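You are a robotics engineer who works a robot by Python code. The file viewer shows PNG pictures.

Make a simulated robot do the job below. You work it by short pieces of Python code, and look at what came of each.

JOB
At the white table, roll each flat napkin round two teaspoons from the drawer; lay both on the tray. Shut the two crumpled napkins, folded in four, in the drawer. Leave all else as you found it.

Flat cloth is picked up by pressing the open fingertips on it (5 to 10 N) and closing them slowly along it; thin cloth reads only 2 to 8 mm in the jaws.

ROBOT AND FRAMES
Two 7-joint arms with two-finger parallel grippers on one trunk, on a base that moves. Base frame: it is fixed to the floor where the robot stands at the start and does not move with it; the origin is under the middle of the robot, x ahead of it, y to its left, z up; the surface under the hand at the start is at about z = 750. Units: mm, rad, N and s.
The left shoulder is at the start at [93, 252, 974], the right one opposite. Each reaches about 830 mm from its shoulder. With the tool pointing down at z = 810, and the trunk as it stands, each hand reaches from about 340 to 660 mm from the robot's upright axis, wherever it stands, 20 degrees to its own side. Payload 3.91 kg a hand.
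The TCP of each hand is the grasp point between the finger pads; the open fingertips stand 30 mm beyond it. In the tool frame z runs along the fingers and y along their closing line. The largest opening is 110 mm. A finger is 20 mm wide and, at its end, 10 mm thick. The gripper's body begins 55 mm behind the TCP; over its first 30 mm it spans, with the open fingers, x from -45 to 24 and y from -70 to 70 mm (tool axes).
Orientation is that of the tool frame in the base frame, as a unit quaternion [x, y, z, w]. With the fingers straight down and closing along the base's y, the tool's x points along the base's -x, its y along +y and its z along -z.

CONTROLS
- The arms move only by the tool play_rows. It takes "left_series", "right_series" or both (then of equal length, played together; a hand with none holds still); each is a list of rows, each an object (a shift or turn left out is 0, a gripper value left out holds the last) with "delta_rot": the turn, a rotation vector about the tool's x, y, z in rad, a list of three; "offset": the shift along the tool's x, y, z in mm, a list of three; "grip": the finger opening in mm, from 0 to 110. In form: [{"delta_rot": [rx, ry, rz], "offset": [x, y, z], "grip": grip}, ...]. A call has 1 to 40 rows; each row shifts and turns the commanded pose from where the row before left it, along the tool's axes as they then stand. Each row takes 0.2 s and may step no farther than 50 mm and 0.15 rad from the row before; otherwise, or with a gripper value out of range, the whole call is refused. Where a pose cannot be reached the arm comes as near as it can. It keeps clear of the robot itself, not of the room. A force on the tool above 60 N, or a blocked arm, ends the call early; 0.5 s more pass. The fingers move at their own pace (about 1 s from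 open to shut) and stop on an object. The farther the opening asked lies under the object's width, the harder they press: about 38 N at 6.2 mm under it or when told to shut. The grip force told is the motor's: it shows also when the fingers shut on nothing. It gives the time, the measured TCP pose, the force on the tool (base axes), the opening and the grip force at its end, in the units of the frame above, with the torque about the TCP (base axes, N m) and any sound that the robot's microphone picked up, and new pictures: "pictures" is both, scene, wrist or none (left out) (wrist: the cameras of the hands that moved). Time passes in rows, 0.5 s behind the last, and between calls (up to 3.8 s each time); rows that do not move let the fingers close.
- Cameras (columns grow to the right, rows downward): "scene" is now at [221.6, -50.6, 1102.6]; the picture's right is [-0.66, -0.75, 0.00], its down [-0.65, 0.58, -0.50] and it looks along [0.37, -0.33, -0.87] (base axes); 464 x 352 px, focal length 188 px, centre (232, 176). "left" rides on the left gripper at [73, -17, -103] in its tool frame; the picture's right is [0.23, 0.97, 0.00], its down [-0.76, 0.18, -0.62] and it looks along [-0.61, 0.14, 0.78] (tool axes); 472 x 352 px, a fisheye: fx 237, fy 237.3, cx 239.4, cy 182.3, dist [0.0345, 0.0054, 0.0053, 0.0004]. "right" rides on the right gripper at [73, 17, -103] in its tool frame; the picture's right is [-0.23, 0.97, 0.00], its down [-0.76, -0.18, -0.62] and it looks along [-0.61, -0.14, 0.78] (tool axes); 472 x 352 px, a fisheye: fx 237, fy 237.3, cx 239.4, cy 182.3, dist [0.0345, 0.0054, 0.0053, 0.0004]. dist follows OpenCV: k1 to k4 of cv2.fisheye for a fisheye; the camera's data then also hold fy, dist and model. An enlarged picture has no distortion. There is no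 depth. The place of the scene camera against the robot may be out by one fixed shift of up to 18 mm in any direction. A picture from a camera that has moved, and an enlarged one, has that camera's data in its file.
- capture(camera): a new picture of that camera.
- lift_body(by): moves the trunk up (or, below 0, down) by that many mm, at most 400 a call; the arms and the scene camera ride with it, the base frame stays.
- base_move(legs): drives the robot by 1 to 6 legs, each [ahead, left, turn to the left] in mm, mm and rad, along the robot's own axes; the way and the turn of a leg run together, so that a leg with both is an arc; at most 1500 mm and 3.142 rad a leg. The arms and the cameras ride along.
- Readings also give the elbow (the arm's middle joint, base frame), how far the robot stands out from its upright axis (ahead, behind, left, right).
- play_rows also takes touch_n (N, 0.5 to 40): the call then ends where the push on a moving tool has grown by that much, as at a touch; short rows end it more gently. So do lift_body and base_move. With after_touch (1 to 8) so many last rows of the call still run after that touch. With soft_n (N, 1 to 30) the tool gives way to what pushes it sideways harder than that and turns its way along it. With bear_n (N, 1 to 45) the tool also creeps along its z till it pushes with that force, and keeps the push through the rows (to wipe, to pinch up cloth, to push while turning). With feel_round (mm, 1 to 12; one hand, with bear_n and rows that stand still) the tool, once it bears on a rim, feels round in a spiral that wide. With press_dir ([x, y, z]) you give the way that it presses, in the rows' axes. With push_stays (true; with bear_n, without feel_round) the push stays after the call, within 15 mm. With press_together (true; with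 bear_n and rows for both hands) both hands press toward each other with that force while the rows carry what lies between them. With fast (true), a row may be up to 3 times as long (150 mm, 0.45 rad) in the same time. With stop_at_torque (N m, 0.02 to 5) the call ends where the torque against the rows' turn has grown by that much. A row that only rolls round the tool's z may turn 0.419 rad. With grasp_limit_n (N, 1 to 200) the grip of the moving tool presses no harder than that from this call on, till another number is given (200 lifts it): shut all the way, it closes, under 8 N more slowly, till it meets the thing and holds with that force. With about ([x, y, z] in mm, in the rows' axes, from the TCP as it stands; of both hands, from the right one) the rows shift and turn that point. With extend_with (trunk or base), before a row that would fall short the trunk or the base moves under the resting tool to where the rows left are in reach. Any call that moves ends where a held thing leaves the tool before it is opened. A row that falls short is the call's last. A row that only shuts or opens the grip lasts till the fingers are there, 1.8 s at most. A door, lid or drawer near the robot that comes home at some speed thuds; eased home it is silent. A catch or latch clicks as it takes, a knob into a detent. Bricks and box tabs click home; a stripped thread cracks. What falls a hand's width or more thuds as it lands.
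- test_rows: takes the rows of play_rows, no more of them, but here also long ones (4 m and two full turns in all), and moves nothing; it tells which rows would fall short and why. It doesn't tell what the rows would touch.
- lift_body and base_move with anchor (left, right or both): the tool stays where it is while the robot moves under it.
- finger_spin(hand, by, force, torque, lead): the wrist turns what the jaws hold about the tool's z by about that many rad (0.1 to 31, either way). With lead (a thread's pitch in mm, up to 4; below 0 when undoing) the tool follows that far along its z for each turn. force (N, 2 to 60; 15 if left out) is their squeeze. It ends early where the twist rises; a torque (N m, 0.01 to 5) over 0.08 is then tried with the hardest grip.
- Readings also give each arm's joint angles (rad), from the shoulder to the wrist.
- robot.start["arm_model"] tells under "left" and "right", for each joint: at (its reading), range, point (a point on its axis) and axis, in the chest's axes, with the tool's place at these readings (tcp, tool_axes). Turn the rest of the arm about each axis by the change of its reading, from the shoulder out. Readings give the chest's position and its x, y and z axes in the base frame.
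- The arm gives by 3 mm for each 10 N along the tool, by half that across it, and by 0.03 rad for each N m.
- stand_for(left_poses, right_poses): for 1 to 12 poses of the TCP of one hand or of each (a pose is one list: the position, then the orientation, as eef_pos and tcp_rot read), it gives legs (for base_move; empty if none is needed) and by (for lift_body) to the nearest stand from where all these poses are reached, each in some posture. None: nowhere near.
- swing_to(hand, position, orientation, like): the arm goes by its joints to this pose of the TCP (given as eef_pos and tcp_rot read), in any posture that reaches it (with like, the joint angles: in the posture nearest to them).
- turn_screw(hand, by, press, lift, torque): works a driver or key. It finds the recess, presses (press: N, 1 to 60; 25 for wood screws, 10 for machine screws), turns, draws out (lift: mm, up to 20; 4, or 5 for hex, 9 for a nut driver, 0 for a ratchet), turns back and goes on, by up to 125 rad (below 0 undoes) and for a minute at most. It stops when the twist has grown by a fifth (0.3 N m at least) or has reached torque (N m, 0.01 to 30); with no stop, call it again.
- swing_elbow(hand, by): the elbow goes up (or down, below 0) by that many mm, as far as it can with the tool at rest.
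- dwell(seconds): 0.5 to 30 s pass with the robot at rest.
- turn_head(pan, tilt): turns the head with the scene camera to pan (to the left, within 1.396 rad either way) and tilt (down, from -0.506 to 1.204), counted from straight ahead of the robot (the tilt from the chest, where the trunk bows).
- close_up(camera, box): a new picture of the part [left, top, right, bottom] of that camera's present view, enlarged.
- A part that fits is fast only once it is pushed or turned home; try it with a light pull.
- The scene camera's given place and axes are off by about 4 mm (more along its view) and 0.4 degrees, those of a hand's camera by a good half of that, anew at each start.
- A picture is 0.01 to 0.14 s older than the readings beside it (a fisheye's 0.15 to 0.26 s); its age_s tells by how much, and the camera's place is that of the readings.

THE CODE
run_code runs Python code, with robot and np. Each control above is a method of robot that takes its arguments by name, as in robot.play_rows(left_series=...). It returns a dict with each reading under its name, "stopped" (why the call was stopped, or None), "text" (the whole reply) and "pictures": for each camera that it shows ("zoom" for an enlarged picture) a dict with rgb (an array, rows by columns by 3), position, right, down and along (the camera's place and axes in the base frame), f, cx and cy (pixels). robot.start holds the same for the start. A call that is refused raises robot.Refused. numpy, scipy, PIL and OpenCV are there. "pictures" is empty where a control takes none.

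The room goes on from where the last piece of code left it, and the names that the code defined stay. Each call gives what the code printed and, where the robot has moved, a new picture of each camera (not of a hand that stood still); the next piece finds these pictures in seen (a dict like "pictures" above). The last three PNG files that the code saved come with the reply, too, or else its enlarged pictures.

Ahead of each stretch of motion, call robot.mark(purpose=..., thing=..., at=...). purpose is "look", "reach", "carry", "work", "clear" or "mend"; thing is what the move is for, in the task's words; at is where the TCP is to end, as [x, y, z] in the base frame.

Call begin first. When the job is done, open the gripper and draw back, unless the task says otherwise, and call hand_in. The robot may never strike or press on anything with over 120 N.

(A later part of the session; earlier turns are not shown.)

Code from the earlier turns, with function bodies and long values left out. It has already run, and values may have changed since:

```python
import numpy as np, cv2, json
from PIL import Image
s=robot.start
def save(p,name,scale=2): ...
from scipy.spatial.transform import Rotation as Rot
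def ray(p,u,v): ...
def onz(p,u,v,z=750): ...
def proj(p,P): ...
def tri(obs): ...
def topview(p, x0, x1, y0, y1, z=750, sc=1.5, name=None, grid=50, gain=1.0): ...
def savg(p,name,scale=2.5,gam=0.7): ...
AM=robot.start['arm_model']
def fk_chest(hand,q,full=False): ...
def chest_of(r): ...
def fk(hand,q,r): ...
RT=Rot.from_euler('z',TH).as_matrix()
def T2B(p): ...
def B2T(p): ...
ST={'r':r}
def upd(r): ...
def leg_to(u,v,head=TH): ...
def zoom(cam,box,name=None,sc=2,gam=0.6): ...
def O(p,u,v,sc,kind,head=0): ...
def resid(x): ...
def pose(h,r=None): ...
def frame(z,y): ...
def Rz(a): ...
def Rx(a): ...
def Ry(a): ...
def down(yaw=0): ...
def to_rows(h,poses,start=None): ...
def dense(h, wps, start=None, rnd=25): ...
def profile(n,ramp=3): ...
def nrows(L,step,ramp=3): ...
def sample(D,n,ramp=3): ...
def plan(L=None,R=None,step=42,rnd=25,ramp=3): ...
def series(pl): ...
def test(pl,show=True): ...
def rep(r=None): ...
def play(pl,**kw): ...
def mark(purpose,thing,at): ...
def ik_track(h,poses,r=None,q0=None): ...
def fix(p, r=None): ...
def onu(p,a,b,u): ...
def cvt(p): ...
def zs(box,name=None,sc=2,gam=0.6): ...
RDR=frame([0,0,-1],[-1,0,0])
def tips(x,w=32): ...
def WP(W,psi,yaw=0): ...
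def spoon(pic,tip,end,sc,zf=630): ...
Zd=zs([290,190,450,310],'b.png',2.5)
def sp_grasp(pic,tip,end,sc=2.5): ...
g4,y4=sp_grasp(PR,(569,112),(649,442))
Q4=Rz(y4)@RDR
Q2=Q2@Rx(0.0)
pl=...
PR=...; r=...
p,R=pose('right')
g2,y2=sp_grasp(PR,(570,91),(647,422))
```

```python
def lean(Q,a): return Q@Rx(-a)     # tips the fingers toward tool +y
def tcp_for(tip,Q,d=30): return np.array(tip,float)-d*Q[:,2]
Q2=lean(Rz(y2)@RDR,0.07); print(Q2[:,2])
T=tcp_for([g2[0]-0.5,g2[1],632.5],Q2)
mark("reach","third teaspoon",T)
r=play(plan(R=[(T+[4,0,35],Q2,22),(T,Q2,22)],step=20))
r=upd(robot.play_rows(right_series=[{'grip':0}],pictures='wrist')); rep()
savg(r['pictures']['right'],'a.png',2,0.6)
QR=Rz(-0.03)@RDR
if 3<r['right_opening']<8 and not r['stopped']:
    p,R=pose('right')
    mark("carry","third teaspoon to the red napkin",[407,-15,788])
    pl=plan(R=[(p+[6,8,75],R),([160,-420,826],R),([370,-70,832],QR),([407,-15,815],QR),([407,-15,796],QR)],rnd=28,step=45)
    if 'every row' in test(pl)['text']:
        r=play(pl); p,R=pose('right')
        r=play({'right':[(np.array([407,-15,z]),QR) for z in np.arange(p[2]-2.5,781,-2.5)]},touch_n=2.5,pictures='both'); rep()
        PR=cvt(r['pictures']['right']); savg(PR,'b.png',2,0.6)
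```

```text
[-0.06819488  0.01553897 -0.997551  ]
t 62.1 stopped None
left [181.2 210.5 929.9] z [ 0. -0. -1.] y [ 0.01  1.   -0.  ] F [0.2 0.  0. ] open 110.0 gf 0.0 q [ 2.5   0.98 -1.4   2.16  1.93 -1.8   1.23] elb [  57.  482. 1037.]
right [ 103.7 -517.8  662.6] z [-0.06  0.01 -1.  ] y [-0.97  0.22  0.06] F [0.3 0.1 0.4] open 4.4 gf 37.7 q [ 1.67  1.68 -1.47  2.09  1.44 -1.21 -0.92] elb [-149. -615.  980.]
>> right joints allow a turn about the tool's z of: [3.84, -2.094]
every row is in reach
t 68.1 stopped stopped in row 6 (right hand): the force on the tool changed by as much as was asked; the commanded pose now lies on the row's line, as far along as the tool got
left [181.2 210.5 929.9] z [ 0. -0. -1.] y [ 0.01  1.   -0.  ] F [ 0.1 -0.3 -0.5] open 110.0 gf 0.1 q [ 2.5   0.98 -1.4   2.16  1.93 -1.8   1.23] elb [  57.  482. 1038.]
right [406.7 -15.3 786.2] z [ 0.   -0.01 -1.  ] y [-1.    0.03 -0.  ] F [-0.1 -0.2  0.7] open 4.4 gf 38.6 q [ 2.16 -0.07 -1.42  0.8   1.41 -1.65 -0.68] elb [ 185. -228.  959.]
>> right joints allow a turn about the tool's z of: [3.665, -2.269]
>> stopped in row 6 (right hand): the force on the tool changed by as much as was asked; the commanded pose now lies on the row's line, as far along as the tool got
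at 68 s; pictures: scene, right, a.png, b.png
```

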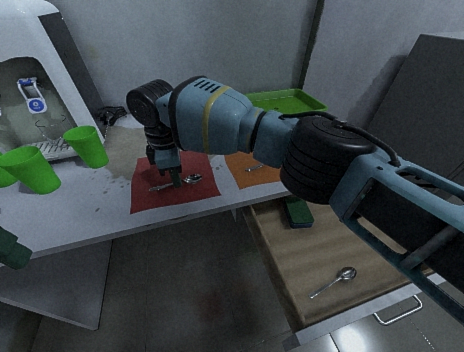

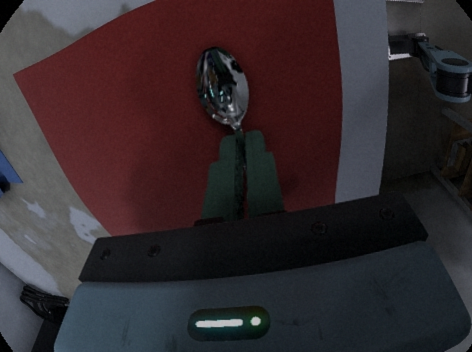

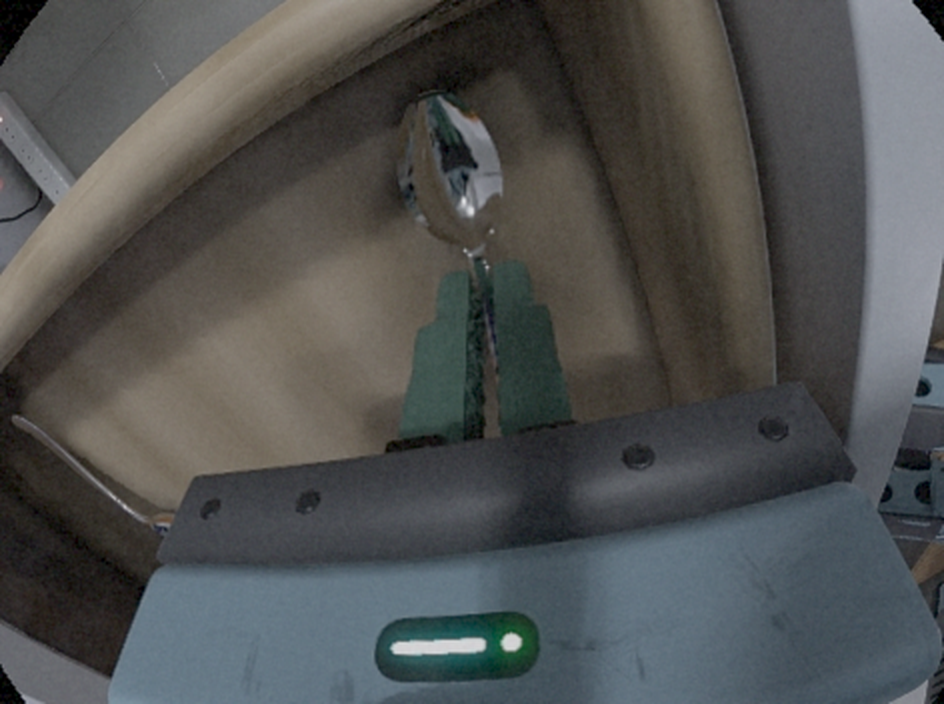

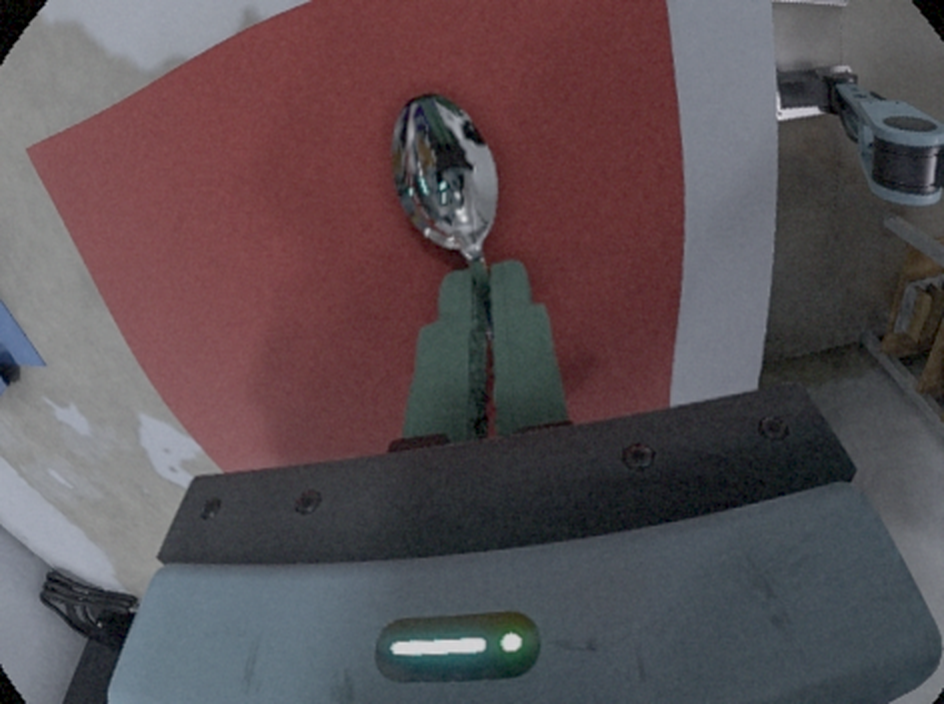

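```python
PRk1=PR
p,R=pose('right')
Q1=lean(Rz(0.117)@RDR,0.07)
pl=plan(R=[(p+[0,0,28],R,22),([260,-180,826],R),([116,-318,795],Q1),([107,-327,725],Q1,22)],rnd=28,step=45)
pl['right']=[(p,R,22)]+pl['right']
if 'every row' in test(pl)['text']:
    mark("reach","fourth teaspoon",[107,-327,725])
    r=play(pl,pictures='both'); rep()
    PR=cvt(r['pictures']['right']); savg(PR,'a.png',2.5,0.6)
    Zr=zs([120,145,240,225],'c.png',2)
```

```text
every row is in reach
t 72.0 stopped None
left [181.3 210.5 929.9] z [ 0. -0. -1.] y [ 0.01  1.   -0.  ] F [-0.2 -0.4 -0.1] open 110.0 gf 0.1 q [ 2.5   0.98 -1.41  2.16  1.93 -1.8   1.23] elb [  57.  482. 1038.]
right [ 107.8 -327.5  724.1] z [-0.07 -0.01 -1.  ] y [-0.99 -0.12  0.07] F [0. 0. 0.] open 22.4 gf 0.1 q [ 1.77  1.29 -1.33  2.44  1.41 -1.58 -0.55] elb [ -34. -593.  929.]
>> right joints allow a turn about the tool's z of: [3.491, -2.443]
at 72 s; pictures: scene, right, a.png, c.png
```

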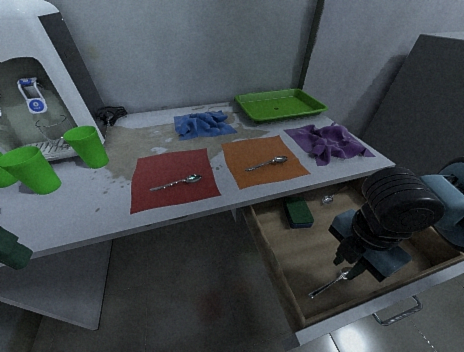

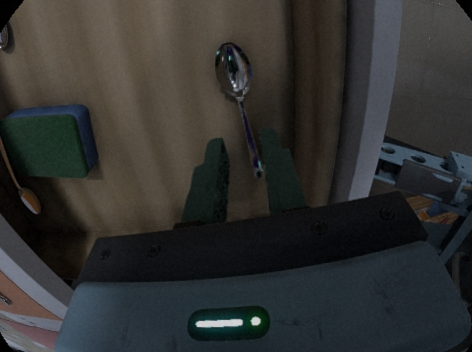

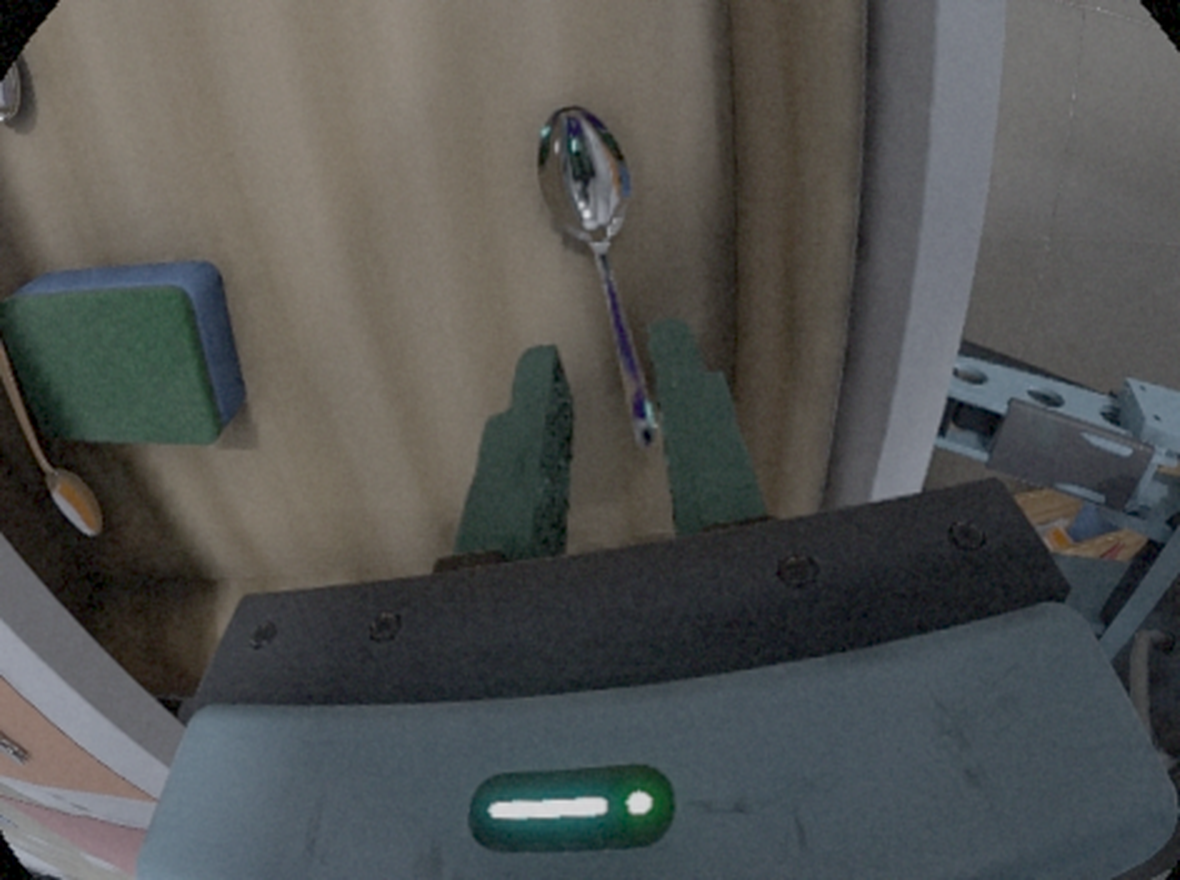

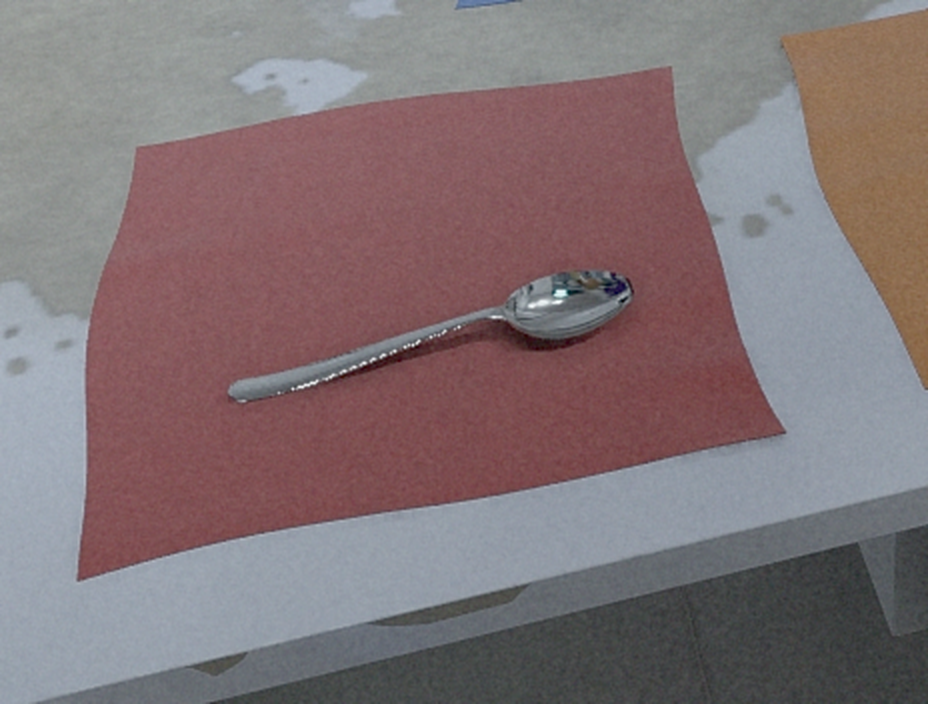

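```python
g1,y1=sp_grasp(PR,(570,106),(648,446))
Q1=lean(Rz(y1)@RDR,0.07)
T=tcp_for([g1[0]-0.5,g1[1],632.5],Q1)
mark("reach","fourth teaspoon",T)
r=play(plan(R=[(T+[4,0,35],Q1,22),(T,Q1,22)],step=20))
r=upd(robot.play_rows(right_series=[{'grip':0}],pictures='wrist')); rep()
if 3<r['right_opening']<8 and not r['stopped']:
    p,R=pose('right')
    mark("carry","fourth teaspoon to the red napkin",[407,-15,808])
    pl=plan(R=[(p+[6,0,75],R),([170,-270,826],R),([375,-50,830],QR),([407,-15,822],QR),([407,-15,808],QR)],rnd=28,step=45)
    if 'every row' in test(pl)['text']:
        r=play(pl,pictures='both'); rep()
        PR=cvt(r['pictures']['right']); savg(PR,'b.png',2,0.6)
        zs([135,150,225,215],'c.png',2)
```

```text
tip [ 103.9 -386.8  642. ] end [  89.1 -250.3  632. ] L 137.3 grasp [  97.2 -324.7] yaw 0.108
t 74.0 stopped None
left [181.2 210.6 929.9] z [ 0. -0. -1.] y [ 0.01  1.   -0.  ] F [ 0.2 -0.3  0. ] open 110.0 gf 0.1 q [ 2.5   0.98 -1.4   2.16  1.93 -1.8   1.23] elb [  57.  482. 1038.]
right [  98.9 -324.4  662.6] z [-0.07 -0.01 -1.  ] y [-0.99 -0.11  0.07] F [0.2 0.4 0.9] open 4.4 gf 38.6 q [ 1.67  1.26 -1.46  2.4   1.22 -1.45 -0.52] elb [ -33. -589.  910.]
>> right joints allow a turn about the tool's z of: [3.491, -2.443]
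every row is in reach
t 77.7 stopped None
left [181.3 210.4 929.9] z [ 0. -0. -1.] y [ 0.01  1.   -0.  ] F [ 0.2 -0.7 -0.1] open 110.0 gf 0.0 q [ 2.5   0.98 -1.41  2.16  1.92 -1.8   1.23] elb [  57.  482. 1038.]
right [407.  -15.3 806.7] z [-0.01 -0.   -1.  ] y [-1.    0.03  0.01] F [-0.1 -0.  -0.2] open 4.4 gf 38.3 q [ 2.19 -0.08 -1.41  0.78  1.44 -1.67 -0.69] elb [ 185. -226.  972.]
>> right joints allow a turn about the tool's z of: [3.665, -2.269]
at 78 s; pictures: scene, right, b.png, c.png
```

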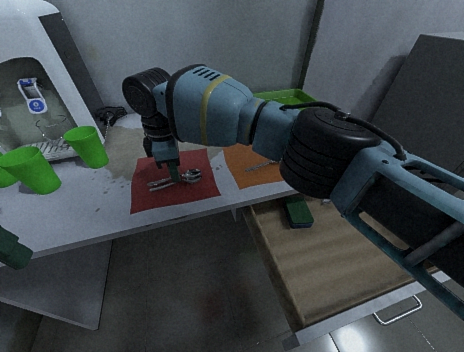

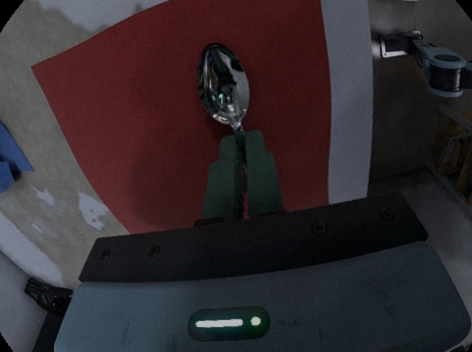

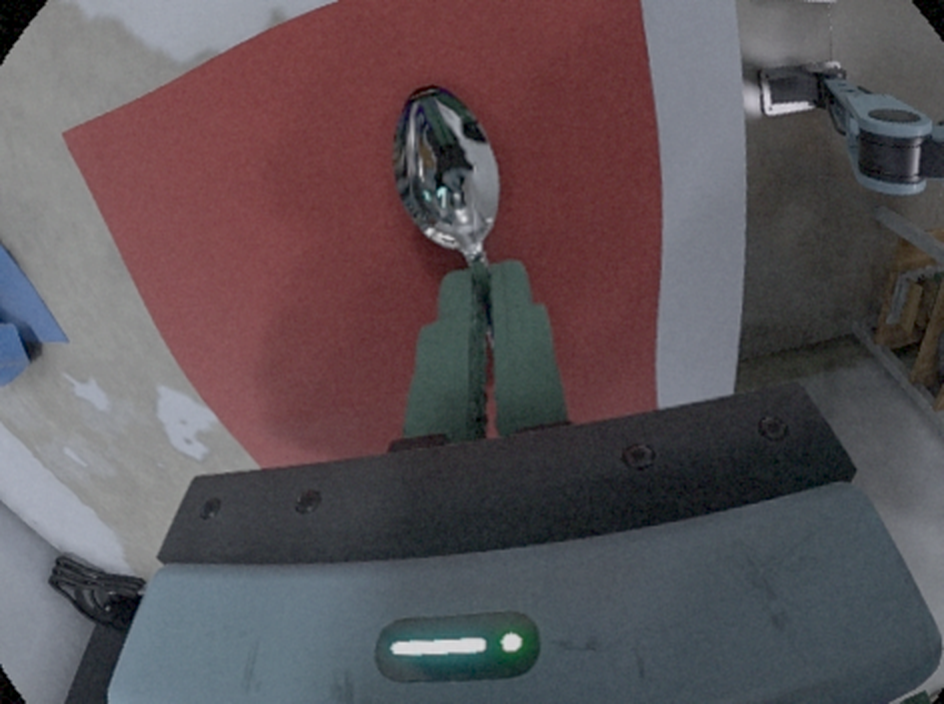

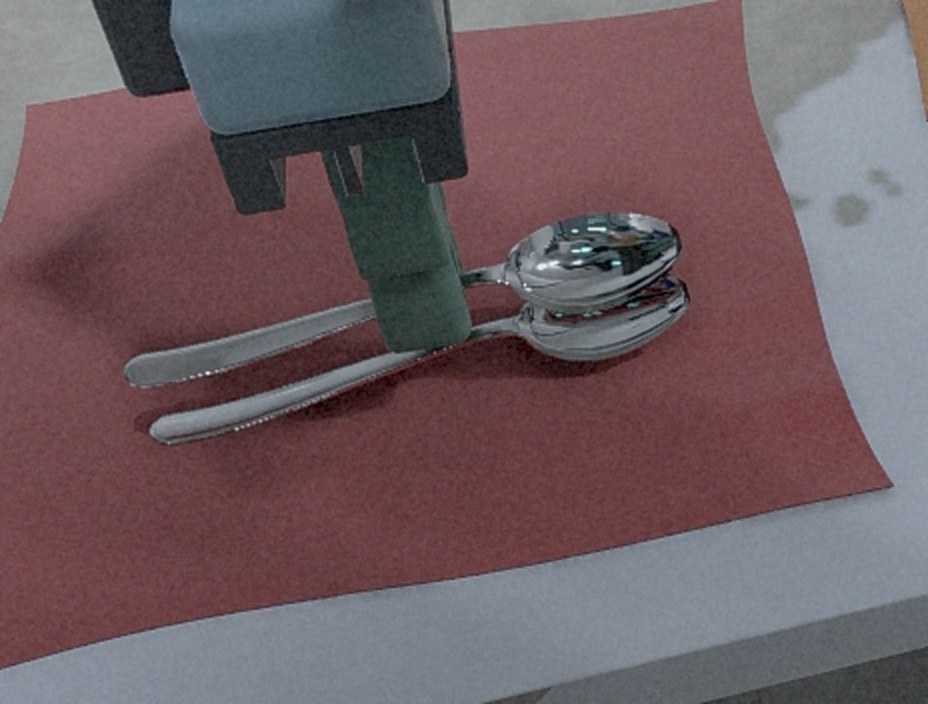

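```python
mark("carry","fourth teaspoon onto the third",[407,-14,795])
r=play({'right':[(np.array([407.3,-14,z]),QR) for z in (803,800,798,796,794,792,790)]},touch_n=2); rep()
p,R=pose('right')
r=play({'right':[(p,R,12),(p,R,20)]})
# on toward the drawer's front, to push it in out of the robot's way
pl=plan(R=[(p+[0,0,28],R,22),([220,-300,826],R,0),([2,-540,800],RDR),([-2,-545,728],RDR,0)],rnd=28,step=46)
t=test(pl)
o=ik_track('right',pl['right']); print(np.array([list(q)+[e] for q,e in o])[::4].round(2))
print([ (int(tips(x,0)[:,0].max()),int(tips(x,0)[:,2].min())) for x in pl['right']][-9:])
pl_dr=pl
```

```text
t 79.5 stopped stopped in row 7 (right hand): the force on the tool changed by as much as was asked; the commanded pose now lies on the row's line, as far along as the tool got
left [181.2 210.5 929.9] z [ 0. -0. -1.] y [ 0.01  1.   -0.  ] F [ 0.2 -0.4  0.2] open 110.0 gf 0.1 q [ 2.5   0.98 -1.41  2.16  1.92 -1.8   1.23] elb [  57.  482. 1038.]
right [407.2 -13.7 796.1] z [ 0.  0. -1.] y [-1.    0.03 -0.  ] F [-0.2 -0.2  0.2] open 4.4 gf 37.6 q [ 2.17 -0.07 -1.42  0.8   1.43 -1.65 -0.68] elb [ 185. -228.  965.]
>> right joints allow a turn about the tool's z of: [3.665, -2.269]
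>> stopped in row 7 (right hand): the force on the tool changed by as much as was asked; the commanded pose now lies on the row's line, as far along as the tool got
every row is in reach
[[ 2.19 -0.07 -1.41  0.8   1.44 -1.66 -0.68  0.  ]
 [ 2.15  0.41 -1.36  1.53  1.5  -1.75 -0.43  0.  ]
 [ 2.1   0.93 -1.29  2.05  1.59 -1.76 -0.43  0.  ]
 [ 2.01  1.54 -1.25  2.37  1.65 -1.65 -0.73  0.  ]
 [ 1.98  2.16 -1.39  2.37  1.65 -1.46 -1.35  0.  ]]
[(162, 787), (132, 784), (102, 780), (73, 777), (43, 773), (15, 767), (10, 734), (8, 708), (8, 698)]
at 80 s; pictures: scene, right
```

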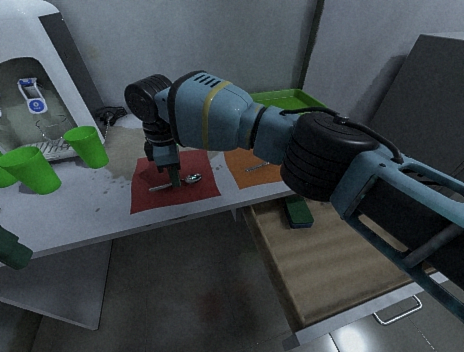

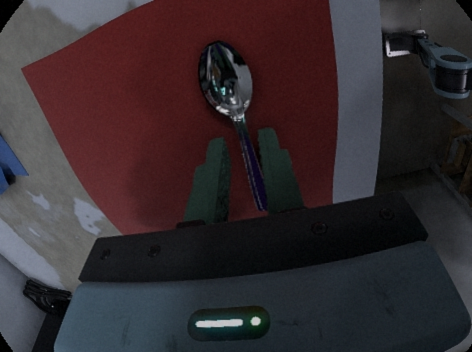

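```python
PRn=cvt(seen['right']); p,R=pose('right')
CAMT={}
def cam_rel(h,pic):
    p,R=pose(h); return {'position':R.T@(pic['position']-p),**{k:R.T@pic[k] for k in ('right','down','along')}}
CAMT['right']=cam_rel('right',PRn)
def cam_at(h,p,R):
    q=dict(PRn); c=CAMT[h]; q['position']=p+R@c['position']
    for k in ('right','down','along'): q[k]=R@c[k]
    return q
co=cam_at('right',np.array([405.9,-286.4,829.9]),frame([0,-0.01,-1],[-1,0.01,0]))
print('knee hub',tri([(co,425,152),(PRn,447,58)]))
print(ST['r']['robot x, y, heading'],B2T([*ST['r']['robot x, y, heading'][:2],0]))
def vchest(u,v,dz=0):
    return {'chest position':T2B([u+77.3,v,985.9+dz]),'chest axes':(RT@np.array(s['chest axes']).T).T}
def inward(h,delta,theta=0):
    sg=-1 if h=='left' else 1
    d=np.radians(delta); z=np.array([0,sg*np.cos(d),-np.sin(d)]); x=np.array([0,sg*np.sin(d),np.cos(d)])
    Q=np.stack([x,np.cross(z,x),z],1)
    return Ry(np.radians(theta))@Q
def ik_all(h,P,Q,r,n=60,seed=0):
    rng=np.random.default_rng(seed); rg=np.array(AM[h]['range']); out=[]
    for i in range(n):
        q0=rng.uniform(rg[:,0],rg[:,1]); q,e=ik_track(h,[(P,Q)]*3,r,q0)[-1]
        if e<2e-3: out.append(q)
    return out
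for ur in (-60,-130):
    rr=vchest(ur,-276); Q=inward('right',32); P=tcp_for([400,-276-75,762],Q)
    so=[q for q in ik_all('right',P,Q,rr,120) if q[5]>0]
    so.sort(key=lambda q:q[6]); print('robot u',ur)
    for q in so[::max(1,len(so)//10)]: print(q.round(2),B2T(fk('right',q,rr)[2][3]).round(0))
```

```text
knee hub (array([-84.83941194,  52.25849834, 417.24895597]), [np.float64(3.748008083798429), np.float64(3.748008083798454)])
[-236.2, 11.7, -0.178] [-234.59975335  -29.83765623    0.        ]
robot u -60
[-0.31  2.57  0.41  2.07  0.78  0.48 -2.48] [ 283. -699. 1114.]
[ 2.73  0.72 -2.55  2.07  0.35  0.39 -2.11] [ 273. -736. 1078.]
[ 2.62  0.82 -2.39  2.07 -0.05  0.37 -1.75] [ 265. -758. 1048.]
[-0.61  2.26  0.87  2.07 -0.32  0.38 -1.51] [ 258. -769. 1025.]
[ 2.37  0.95 -2.06  2.07 -0.65  0.44 -1.23] [ 249. -782.  992.]
[ 1.91  1.   -1.51  2.07 -1.09  0.66 -0.89] [ 229. -792.  914.]
[ 0.99 -0.    0.03  2.07 -1.96  2.   -0.83] [ 173. -528.  670.]
[ 0.99  0.03  0.01  2.07 -1.93  1.97 -0.81] [ 172. -539.  670.]
[ 0.99  0.11 -0.04  2.07 -1.88  1.89 -0.78] [ 172. -563.  672.]
[ 1.42  0.89 -0.89  2.07 -1.37  0.97 -0.73] [ 206. -771.  823.]
[ 1.31  0.82 -0.74  2.07 -1.44  1.08 -0.71] [ 199. -757.  795.]
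[ 1.29  0.8  -0.72  2.07 -1.45  1.1  -0.71] [ 198. -754.  791.]
robot u -130
[-0.45  2.57  0.56  1.79  0.45  0.58 -2.12] [ 231. -696. 1083.]
[ 2.69  0.59 -2.56  1.79  0.42  0.57 -2.1 ] [ 230. -698. 1080.]
[ 2.54  0.72 -2.32  1.79 -0.03  0.54 -1.74] [ 220. -732. 1038.]
[ 2.5   0.75 -2.25  1.79 -0.13  0.54 -1.66] [ 218. -738. 1027.]
[-0.93  2.29  1.29  1.79 -0.64  0.63 -1.25] [ 204. -760.  964.]
[-1.15  2.27  1.59  1.79 -0.9   0.74 -1.08] [ 194. -764.  920.]
[ 1.16 -0.05  0.07  1.79 -2.06  2.01 -0.96] [ 151. -513.  698.]
[ 1.15 -0.02  0.05  1.79 -2.03  1.98 -0.95] [ 151. -522.  697.]
[ 1.7   0.83 -1.16  1.79 -1.15  0.92 -0.93] [ 182. -755.  863.]
[ 1.57  0.78 -0.97  1.79 -1.26  1.03 -0.88] [ 175. -745.  833.]
[ 1.17  0.23 -0.17  1.79 -1.8   1.72 -0.85] [ 151. -598.  706.]
[ 1.38  0.65 -0.69  1.79 -1.43  1.22 -0.83] [ 166. -715.  785.]
[ 1.22  0.41 -0.36  1.79 -1.65  1.52 -0.82] [ 155. -652.  729.]
at 80 s; pictures: none, as the robot has not moved
```

```python
mark("reach","drawer front",[-2,-545,728])
r=play(pl_dr); rep()
if not r['stopped']:
    mark("work","drawer",[204,-545,728])
    pl=plan(R=[([204,-545,728],RDR,0)],step=20,ramp=4)
    if 'every row' in test(pl)['text']:
        r=play(pl,pictures='both'); rep()
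        savg(r['pictures']['scene'],'a.png',2.5,0.6)
```

```text
t 84.9 stopped None
left [181.2 210.5 929.9] z [ 0. -0. -1.] y [ 0.01  1.   -0.  ] F [ 0.  -0.1  0. ] open 110.0 gf 0.1 q [ 2.5   0.98 -1.4   2.16  1.93 -1.8   1.23] elb [  57.  482. 1038.]
right [-5.000e-01 -5.463e+02  7.283e+02] z [ 0.  0. -1.] y [-1. -0.  0.] F [0.1 0.1 0.1] open 0.0 gf 26.2 q [ 1.96  2.13 -1.64  2.33  1.47 -1.27 -1.36] elb [-293. -578. 1012.]
>> right joints allow a turn about the tool's z of: [4.363, -1.571]
every row is in reach
t 88.0 stopped None
left [181.2 210.4 930. ] z [ 0. -0. -1.] y [ 0.01  1.   -0.  ] F [ 0.3 -0.   0. ] open 110.0 gf 0.1 q [ 2.5   0.98 -1.4   2.16  1.93 -1.8   1.23] elb [  57.  482. 1038.]
right [ 203.7 -545.6  729.1] z [ 0. -0. -1.] y [-1.  0. -0.] F [-2.5 -1.  -0.5] open 0.0 gf 26.2 q [ 1.92  1.5  -1.43  1.82  1.51 -1.43 -1.25] elb [ -94. -611.  964.]
>> right joints allow a turn about the tool's z of: [4.189, -1.745]
at 88 s; pictures: scene, right, a.png
```

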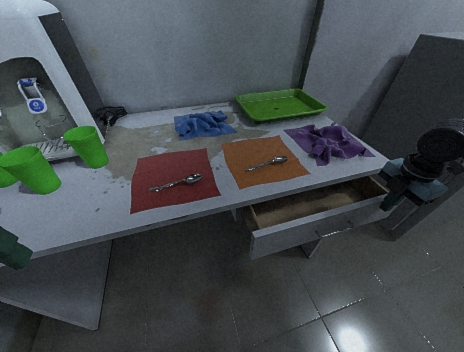

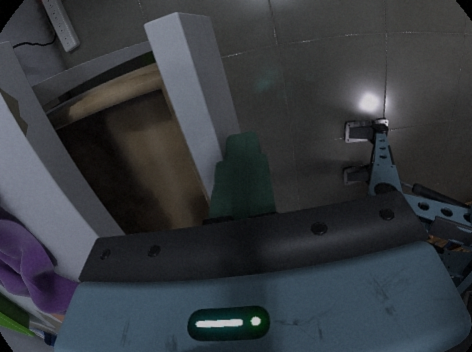

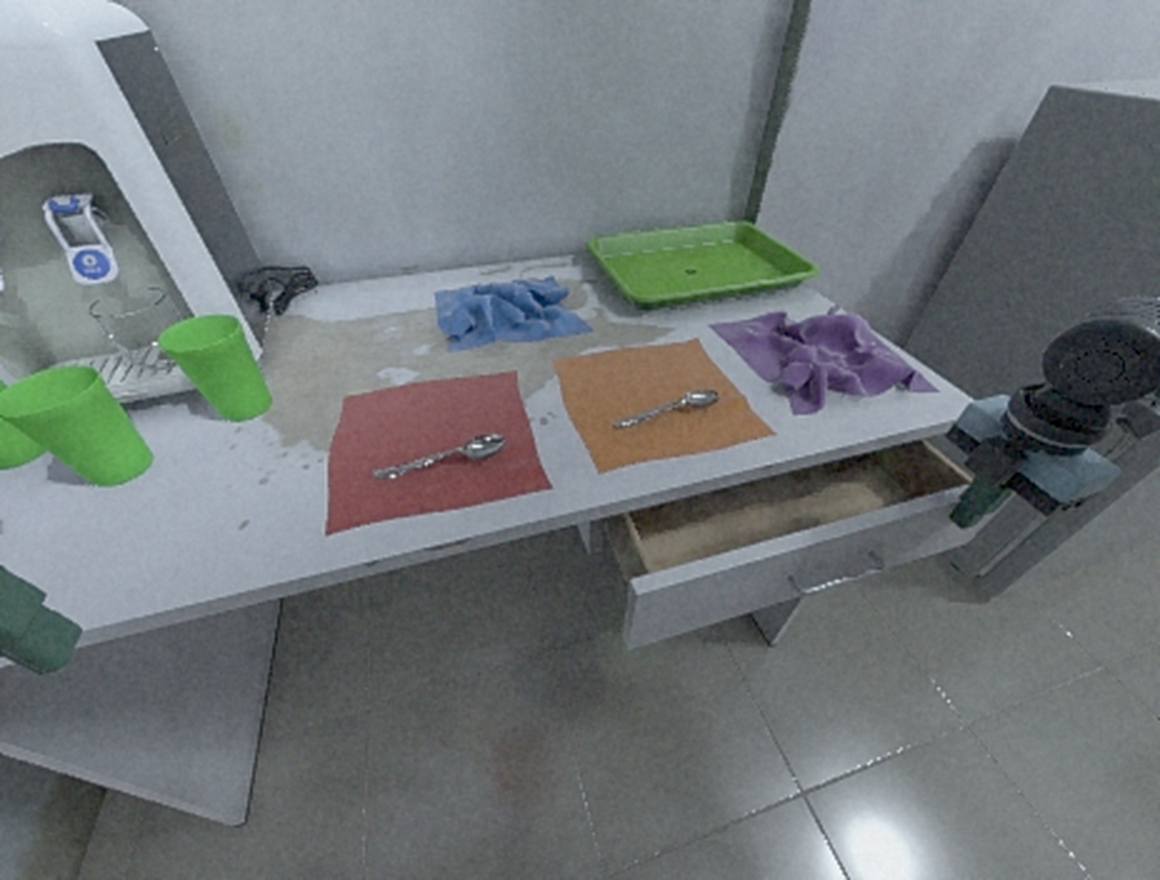

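```python
r=ST['r']; rob=B2T([*r['robot x, y, heading'][:2],0]); print(rob)
STAND=np.array([-70,-276,0]); dB=STAND-rob
tg={}
for h,sg in (('right',-1),('left',1)):
    Q=inward(h,36); tip=np.array([360,-276+sg*95,830])-dB; P=tcp_for(tip,Q)
    q,e=ik_track(h,[(P,Q)]*3,r,[1.91,1.0,-1.51,2.07,-1.09,0.66,-0.89])[-1]
    print(h,P.round(0),q.round(2),e,B2T(fk(h,q,r)[2][3]).round(0)); tg[h]=(P,Q,q)
    q0=np.array(r[h+'_joint angles'])
    if h=='right': q0=ik_track(h,[(np.array([195,-545,728+k]),RDR) for k in range(0,111,10)])[-1][0]
    for f in np.linspace(0,1,8):
        Pp,RR,pts=fk(h,q0+(q-q0)*f,r); print('  ',B2T(Pp+30*RR[:,2]).round(0),'wrist',B2T(pts[5]).round(0),'elb',B2T(pts[3]).round(0))
# spin range at the new stand
rr=vchest(*STAND[:2])
for uu,zz in ((400,865),(440,865)):
    ps=[(tcp_for([400,-276-76,760+(zz-760)*f],inward('right',36*(1-f))),inward('right',36*(1-f))) for f in np.linspace(0,1,8)]
    ps+=[(tcp_for([uu,-276-76,zz],inward('right',0,th)),inward('right',0,th)) for th in range(0,361,15)]
    o=ik_track('right',ps,rr,tg['right'][2])
    for i in (0,7,14,20,24,26,28,29,30,31,32): print(max(0,(i-8)*15),o[i][0].round(2),round(o[i][1],3),B2T(fk('right',o[i][0],rr)[2][3]).round(0))
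```

```text
[-234.59975335  -29.83765623    0.        ]
right [ 195. -149.  848.] [ 2.1   1.1  -1.48  2.21 -1.08  0.78 -0.69] 1.7981317454585113e-06 [  31. -564.  956.]
   [ 195. -545.  808.] wrist [ 195. -545. 1028.] elb [-102. -612.  978.]
   [ 303. -552.  823.] wrist [ 207. -509. 1016.] elb [ -82. -609.  975.]
   [ 392. -514.  882.] wrist [ 215. -472. 1005.] elb [ -62. -605.  971.]
   [ 434. -423.  952.] wrist [ 218. -436.  995.] elb [ -42. -599.  968.]
   [ 414. -301.  994.] wrist [ 218. -401.  985.] elb [ -23. -592.  965.]
   [ 344. -189.  982.] wrist [ 214. -366.  976.] elb [  -5. -584.  962.]
   [ 258. -125.  919.] wrist [ 206. -334.  967.] elb [  14. -575.  959.]
   [ 195. -125.  830.] wrist [ 195. -303.  959.] elb [  31. -564.  956.]
left [195.  89. 848.] [ 2.1   1.1  -1.49  2.21 -1.09  0.77 -0.69] 1.822242147487715e-06 [ 33. 505. 956.]
   [181. 210. 900.] wrist [ 180.  211. 1120.] elb [  57.  482. 1038.]
   [286. 177. 905.] wrist [ 187.  216. 1098.] elb [  56.  485. 1025.]
   [362. 148. 954.] wrist [ 193.  220. 1075.] elb [  54.  489. 1013.]
   [ 382.  112. 1015.] wrist [ 196.  225. 1052.] elb [  51.  492. 1000.]
   [ 348.   69. 1047.] wrist [ 199.  230. 1028.] elb [ 48. 496. 989.]
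   [ 284.   32. 1022.] wrist [ 199.  234. 1005.] elb [ 44. 499. 977.]
   [225.  24. 940.] wrist [198. 239. 982.] elb [ 39. 502. 967.]
   [195.  65. 830.] wrist [195. 243. 959.] elb [ 33. 505. 956.]
0 [ 1.98  0.97 -1.55  2.04 -1.14  0.7  -0.81] 0.0 [ 230. -786.  924.]
0 [ 1.54  1.01 -1.08  2.01 -0.42  0.67 -1.49] 0.0 [ 187. -796.  859.]
90 [ 1.86  1.06 -1.47  2.01 -0.08  0.63 -0.21] 0.0 [ 201. -804.  909.]
180 [ 2.18  1.04 -1.87  2.01  0.25  0.64  1.07] 0.0 [ 215. -801.  957.]
240 [ 2.38  0.99 -2.13  2.01  0.47  0.68  1.93] 0.0 [ 226. -793.  991.]
270 [ 2.48  0.96 -2.25  2.01  0.58  0.72  2.36] 0.0 [ 232. -787. 1010.]
300 [ 2.56  0.91 -2.36  2.01  0.68  0.76  2.8 ] 0.0 [ 238. -779. 1027.]
315 [ 2.62  0.88 -2.44  2.01  0.76  0.8   3.  ] 0.0 [ 242. -771. 1041.]
330 [ 2.74  0.76 -2.57  2.01  0.94  0.91  3.  ] 0.202 [ 256. -745. 1078.]
345 [ 2.79  0.7  -2.57  2.04  1.04  0.98  3.  ] 0.482 [ 259. -730. 1096.]
360 [ 2.83  0.67 -2.57  2.07  1.12  1.03  3.  ] 0.732 [ 260. -721. 1109.]
0 [ 1.98  0.97 -1.55  2.04 -1.14  0.7  -0.81] 0.0 [ 230. -786.  924.]
0 [ 1.54  1.01 -1.08  2.01 -0.42  0.67 -1.49] 0.0 [ 187. -796.  859.]
90 [ 1.89  0.98 -1.47  1.85 -0.09  0.7  -0.18] 0.0 [ 223. -788.  908.]
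180 [ 2.19  0.96 -1.87  1.85  0.26  0.72  1.1 ] 0.0 [ 237. -785.  959.]
240 [ 2.38  0.91 -2.12  1.85  0.48  0.77  1.97] 0.0 [ 247. -775.  995.]
270 [ 2.47  0.87 -2.25  1.85  0.59  0.8   2.4 ] 0.0 [ 253. -768. 1013.]
300 [ 2.54  0.83 -2.36  1.85  0.69  0.84  2.85] 0.0 [ 258. -759. 1030.]
315 [ 2.64  0.75 -2.52  1.85  0.84  0.93  3.  ] 0.001 [ 267. -741. 1057.]
330 [ 2.72  0.66 -2.57  1.86  0.98  1.01  3.  ] 0.27 [ 275. -719. 1083.]
345 [ 2.77  0.61 -2.57  1.89  1.07  1.07  3.  ] 0.543 [ 277. -706. 1099.]
360 [ 2.8   0.59 -2.57  1.93  1.15  1.11  3.  ] 0.789 [ 276. -698. 1110.]
at 88 s; pictures: none, as the robot has not moved
```

```python
def swing(h,P,Q,like):
    return upd(robot.swing_to(hand=h,position=[float(a) for a in T2B(P)],orientation=[float(a) for a in Rot.from_matrix(RT@Q).as_quat()],like=[float(a) for a in like]))
mark("clear","drawer",[192,-545,838])
r=play(plan(R=[([194,-545,745],RDR),([192,-545,838],RDR,30)],step=35,rnd=10))
mark("reach","orange napkin",[360,-395,848])
r=swing('right',*tg['right']); rep()
mark("reach","orange napkin",[360,-157,848])
r=swing('left',*tg['left']); rep()
r=robot.capture(camera='scene'); savg(r['pictures']['scene'],'a.png',2.5,0.6)
```

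```text
t 94.6 stopped None
left [181.3 210.4 929.9] z [ 0. -0. -1.] y [ 0.01  1.   -0.  ] F [ 0.4 -0.4  0.1] open 110.0 gf 0.1 q [ 2.5   0.98 -1.41  2.16  1.92 -1.8   1.23] elb [  57.  482. 1038.]
right [ 195.4 -149.6  847.1] z [-0.    0.81 -0.59] y [ 1.  0. -0.] F [-0.8  0.6 -0.1] open 30.0 gf 0.0 q [ 2.12  1.1  -1.52  2.21 -1.07  0.76 -0.71] elb [  31. -564.  960.]
t 99.6 stopped None
left [195.3  89.3 847.5] z [-0.   -0.81 -0.58] y [-1.  0. -0.] F [-1.2 -0.   1.3] open 110.0 gf 0.0 q [ 2.08  1.1  -1.46  2.22 -1.1   0.78 -0.68] elb [ 33. 506. 953.]
right [ 195.2 -149.1  847.5] z [-0.    0.81 -0.59] y [ 1.  0. -0.] F [-0.8  0.4  0. ] open 30.0 gf 0.0 q [ 2.12  1.1  -1.51  2.21 -1.07  0.76 -0.7 ] elb [  31. -564.  959.]
at 100 s; pictures: scene, right, left, a.png
```

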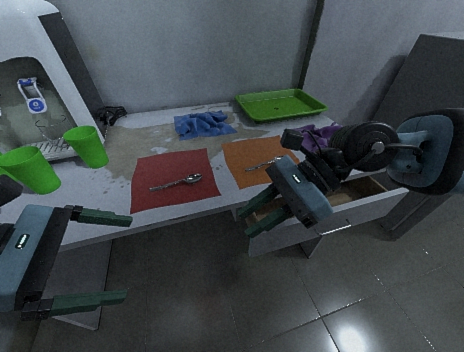

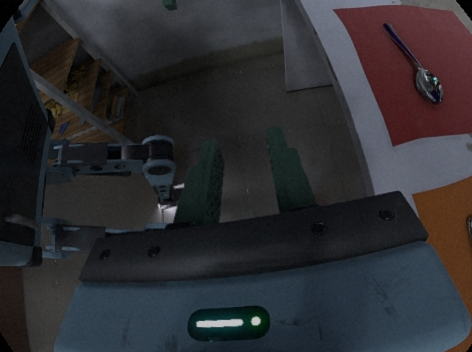

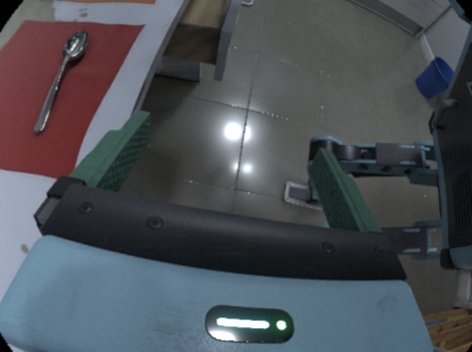

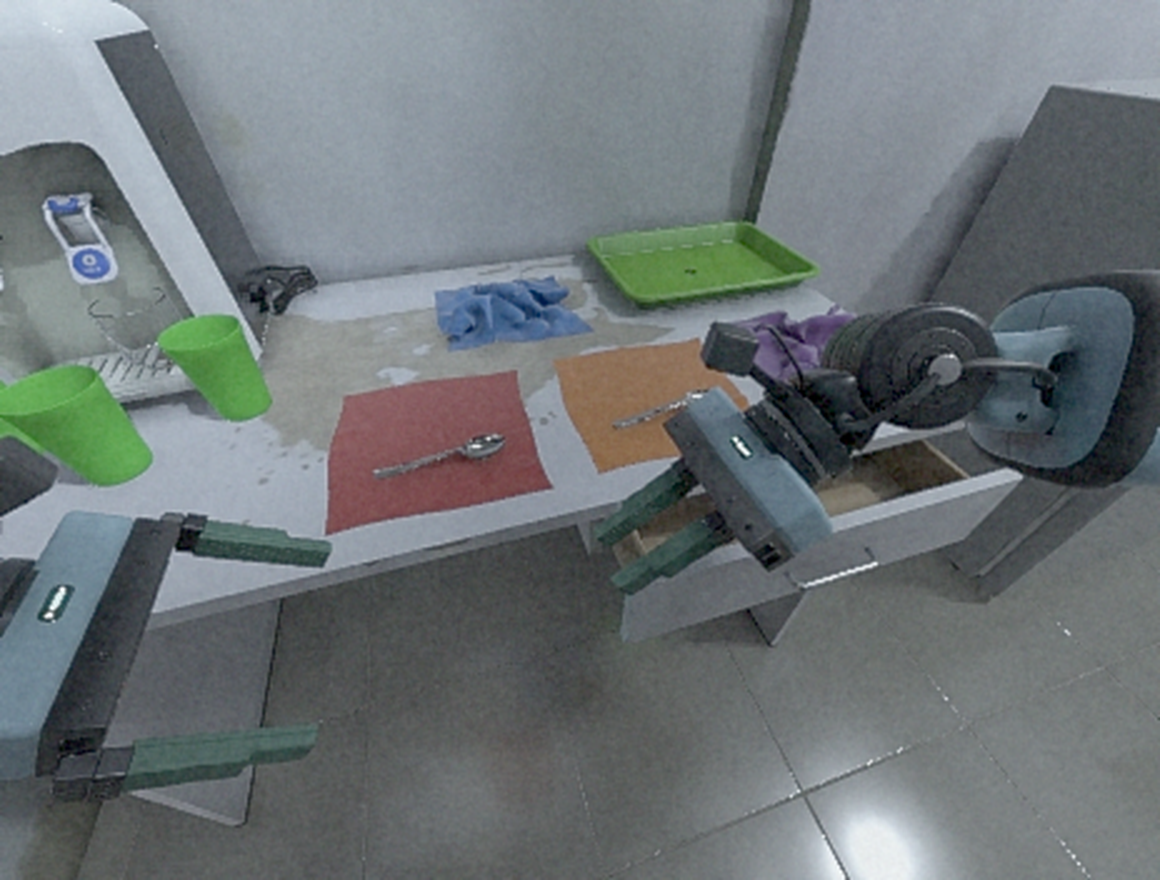

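```python
mark("reach","orange napkin",[360,-395,848])
upd(robot.turn_head(pan=0.0,tilt=1.0))
r=upd(robot.base_move(legs=[leg_to(-70,-276)])); rep()
print(B2T([*r['robot x, y, heading'][:2],0]),r['robot x, y, heading'][2])
PS=cvt(fix(r['pictures']['scene'])); savg(PS,'a.png',2.5,0.6)
PR=cvt(robot.capture(camera='right')['pictures']['right']); PL=cvt(robot.capture(camera='left')['pictures']['left'])
CAMT['left']=cam_rel('left',PL)
a=topview(PR,290,590,-430,-130,z=753,sc=2.0,gain=1.8); b=topview(PL,290,590,-430,-130,z=753,sc=2.0,gain=1.3)
Image.fromarray(np.hstack([b,a])).save('b.png')
Zs=zs([150,90,320,250]); topview(Zs,290,590,-430,-130,z=753,sc=3.0,gain=1.5,name='c.png')
```

```text
t 103.7 stopped None
left [ 360.5 -158.6  847.7] z [ 0.   -0.81 -0.58] y [-1. -0. -0.] F [-0.9  0.6  1.5] open 110.0 gf 0.1 q [ 2.08  1.1  -1.47  2.22 -1.09  0.78 -0.68] elb [198. 258. 953.]
right [ 360.2 -396.9  847.6] z [-0.    0.81 -0.59] y [ 1. -0. -0.] F [-1.   0.4  0.1] open 30.0 gf 0.1 q [ 2.12  1.1  -1.51  2.21 -1.07  0.76 -0.7 ] elb [ 196. -812.  959.]
[ -72.62669489 -273.54210497    0.        ] -0.176
at 104 s; pictures: scene, right, left, a.png, b.png, c.png
```

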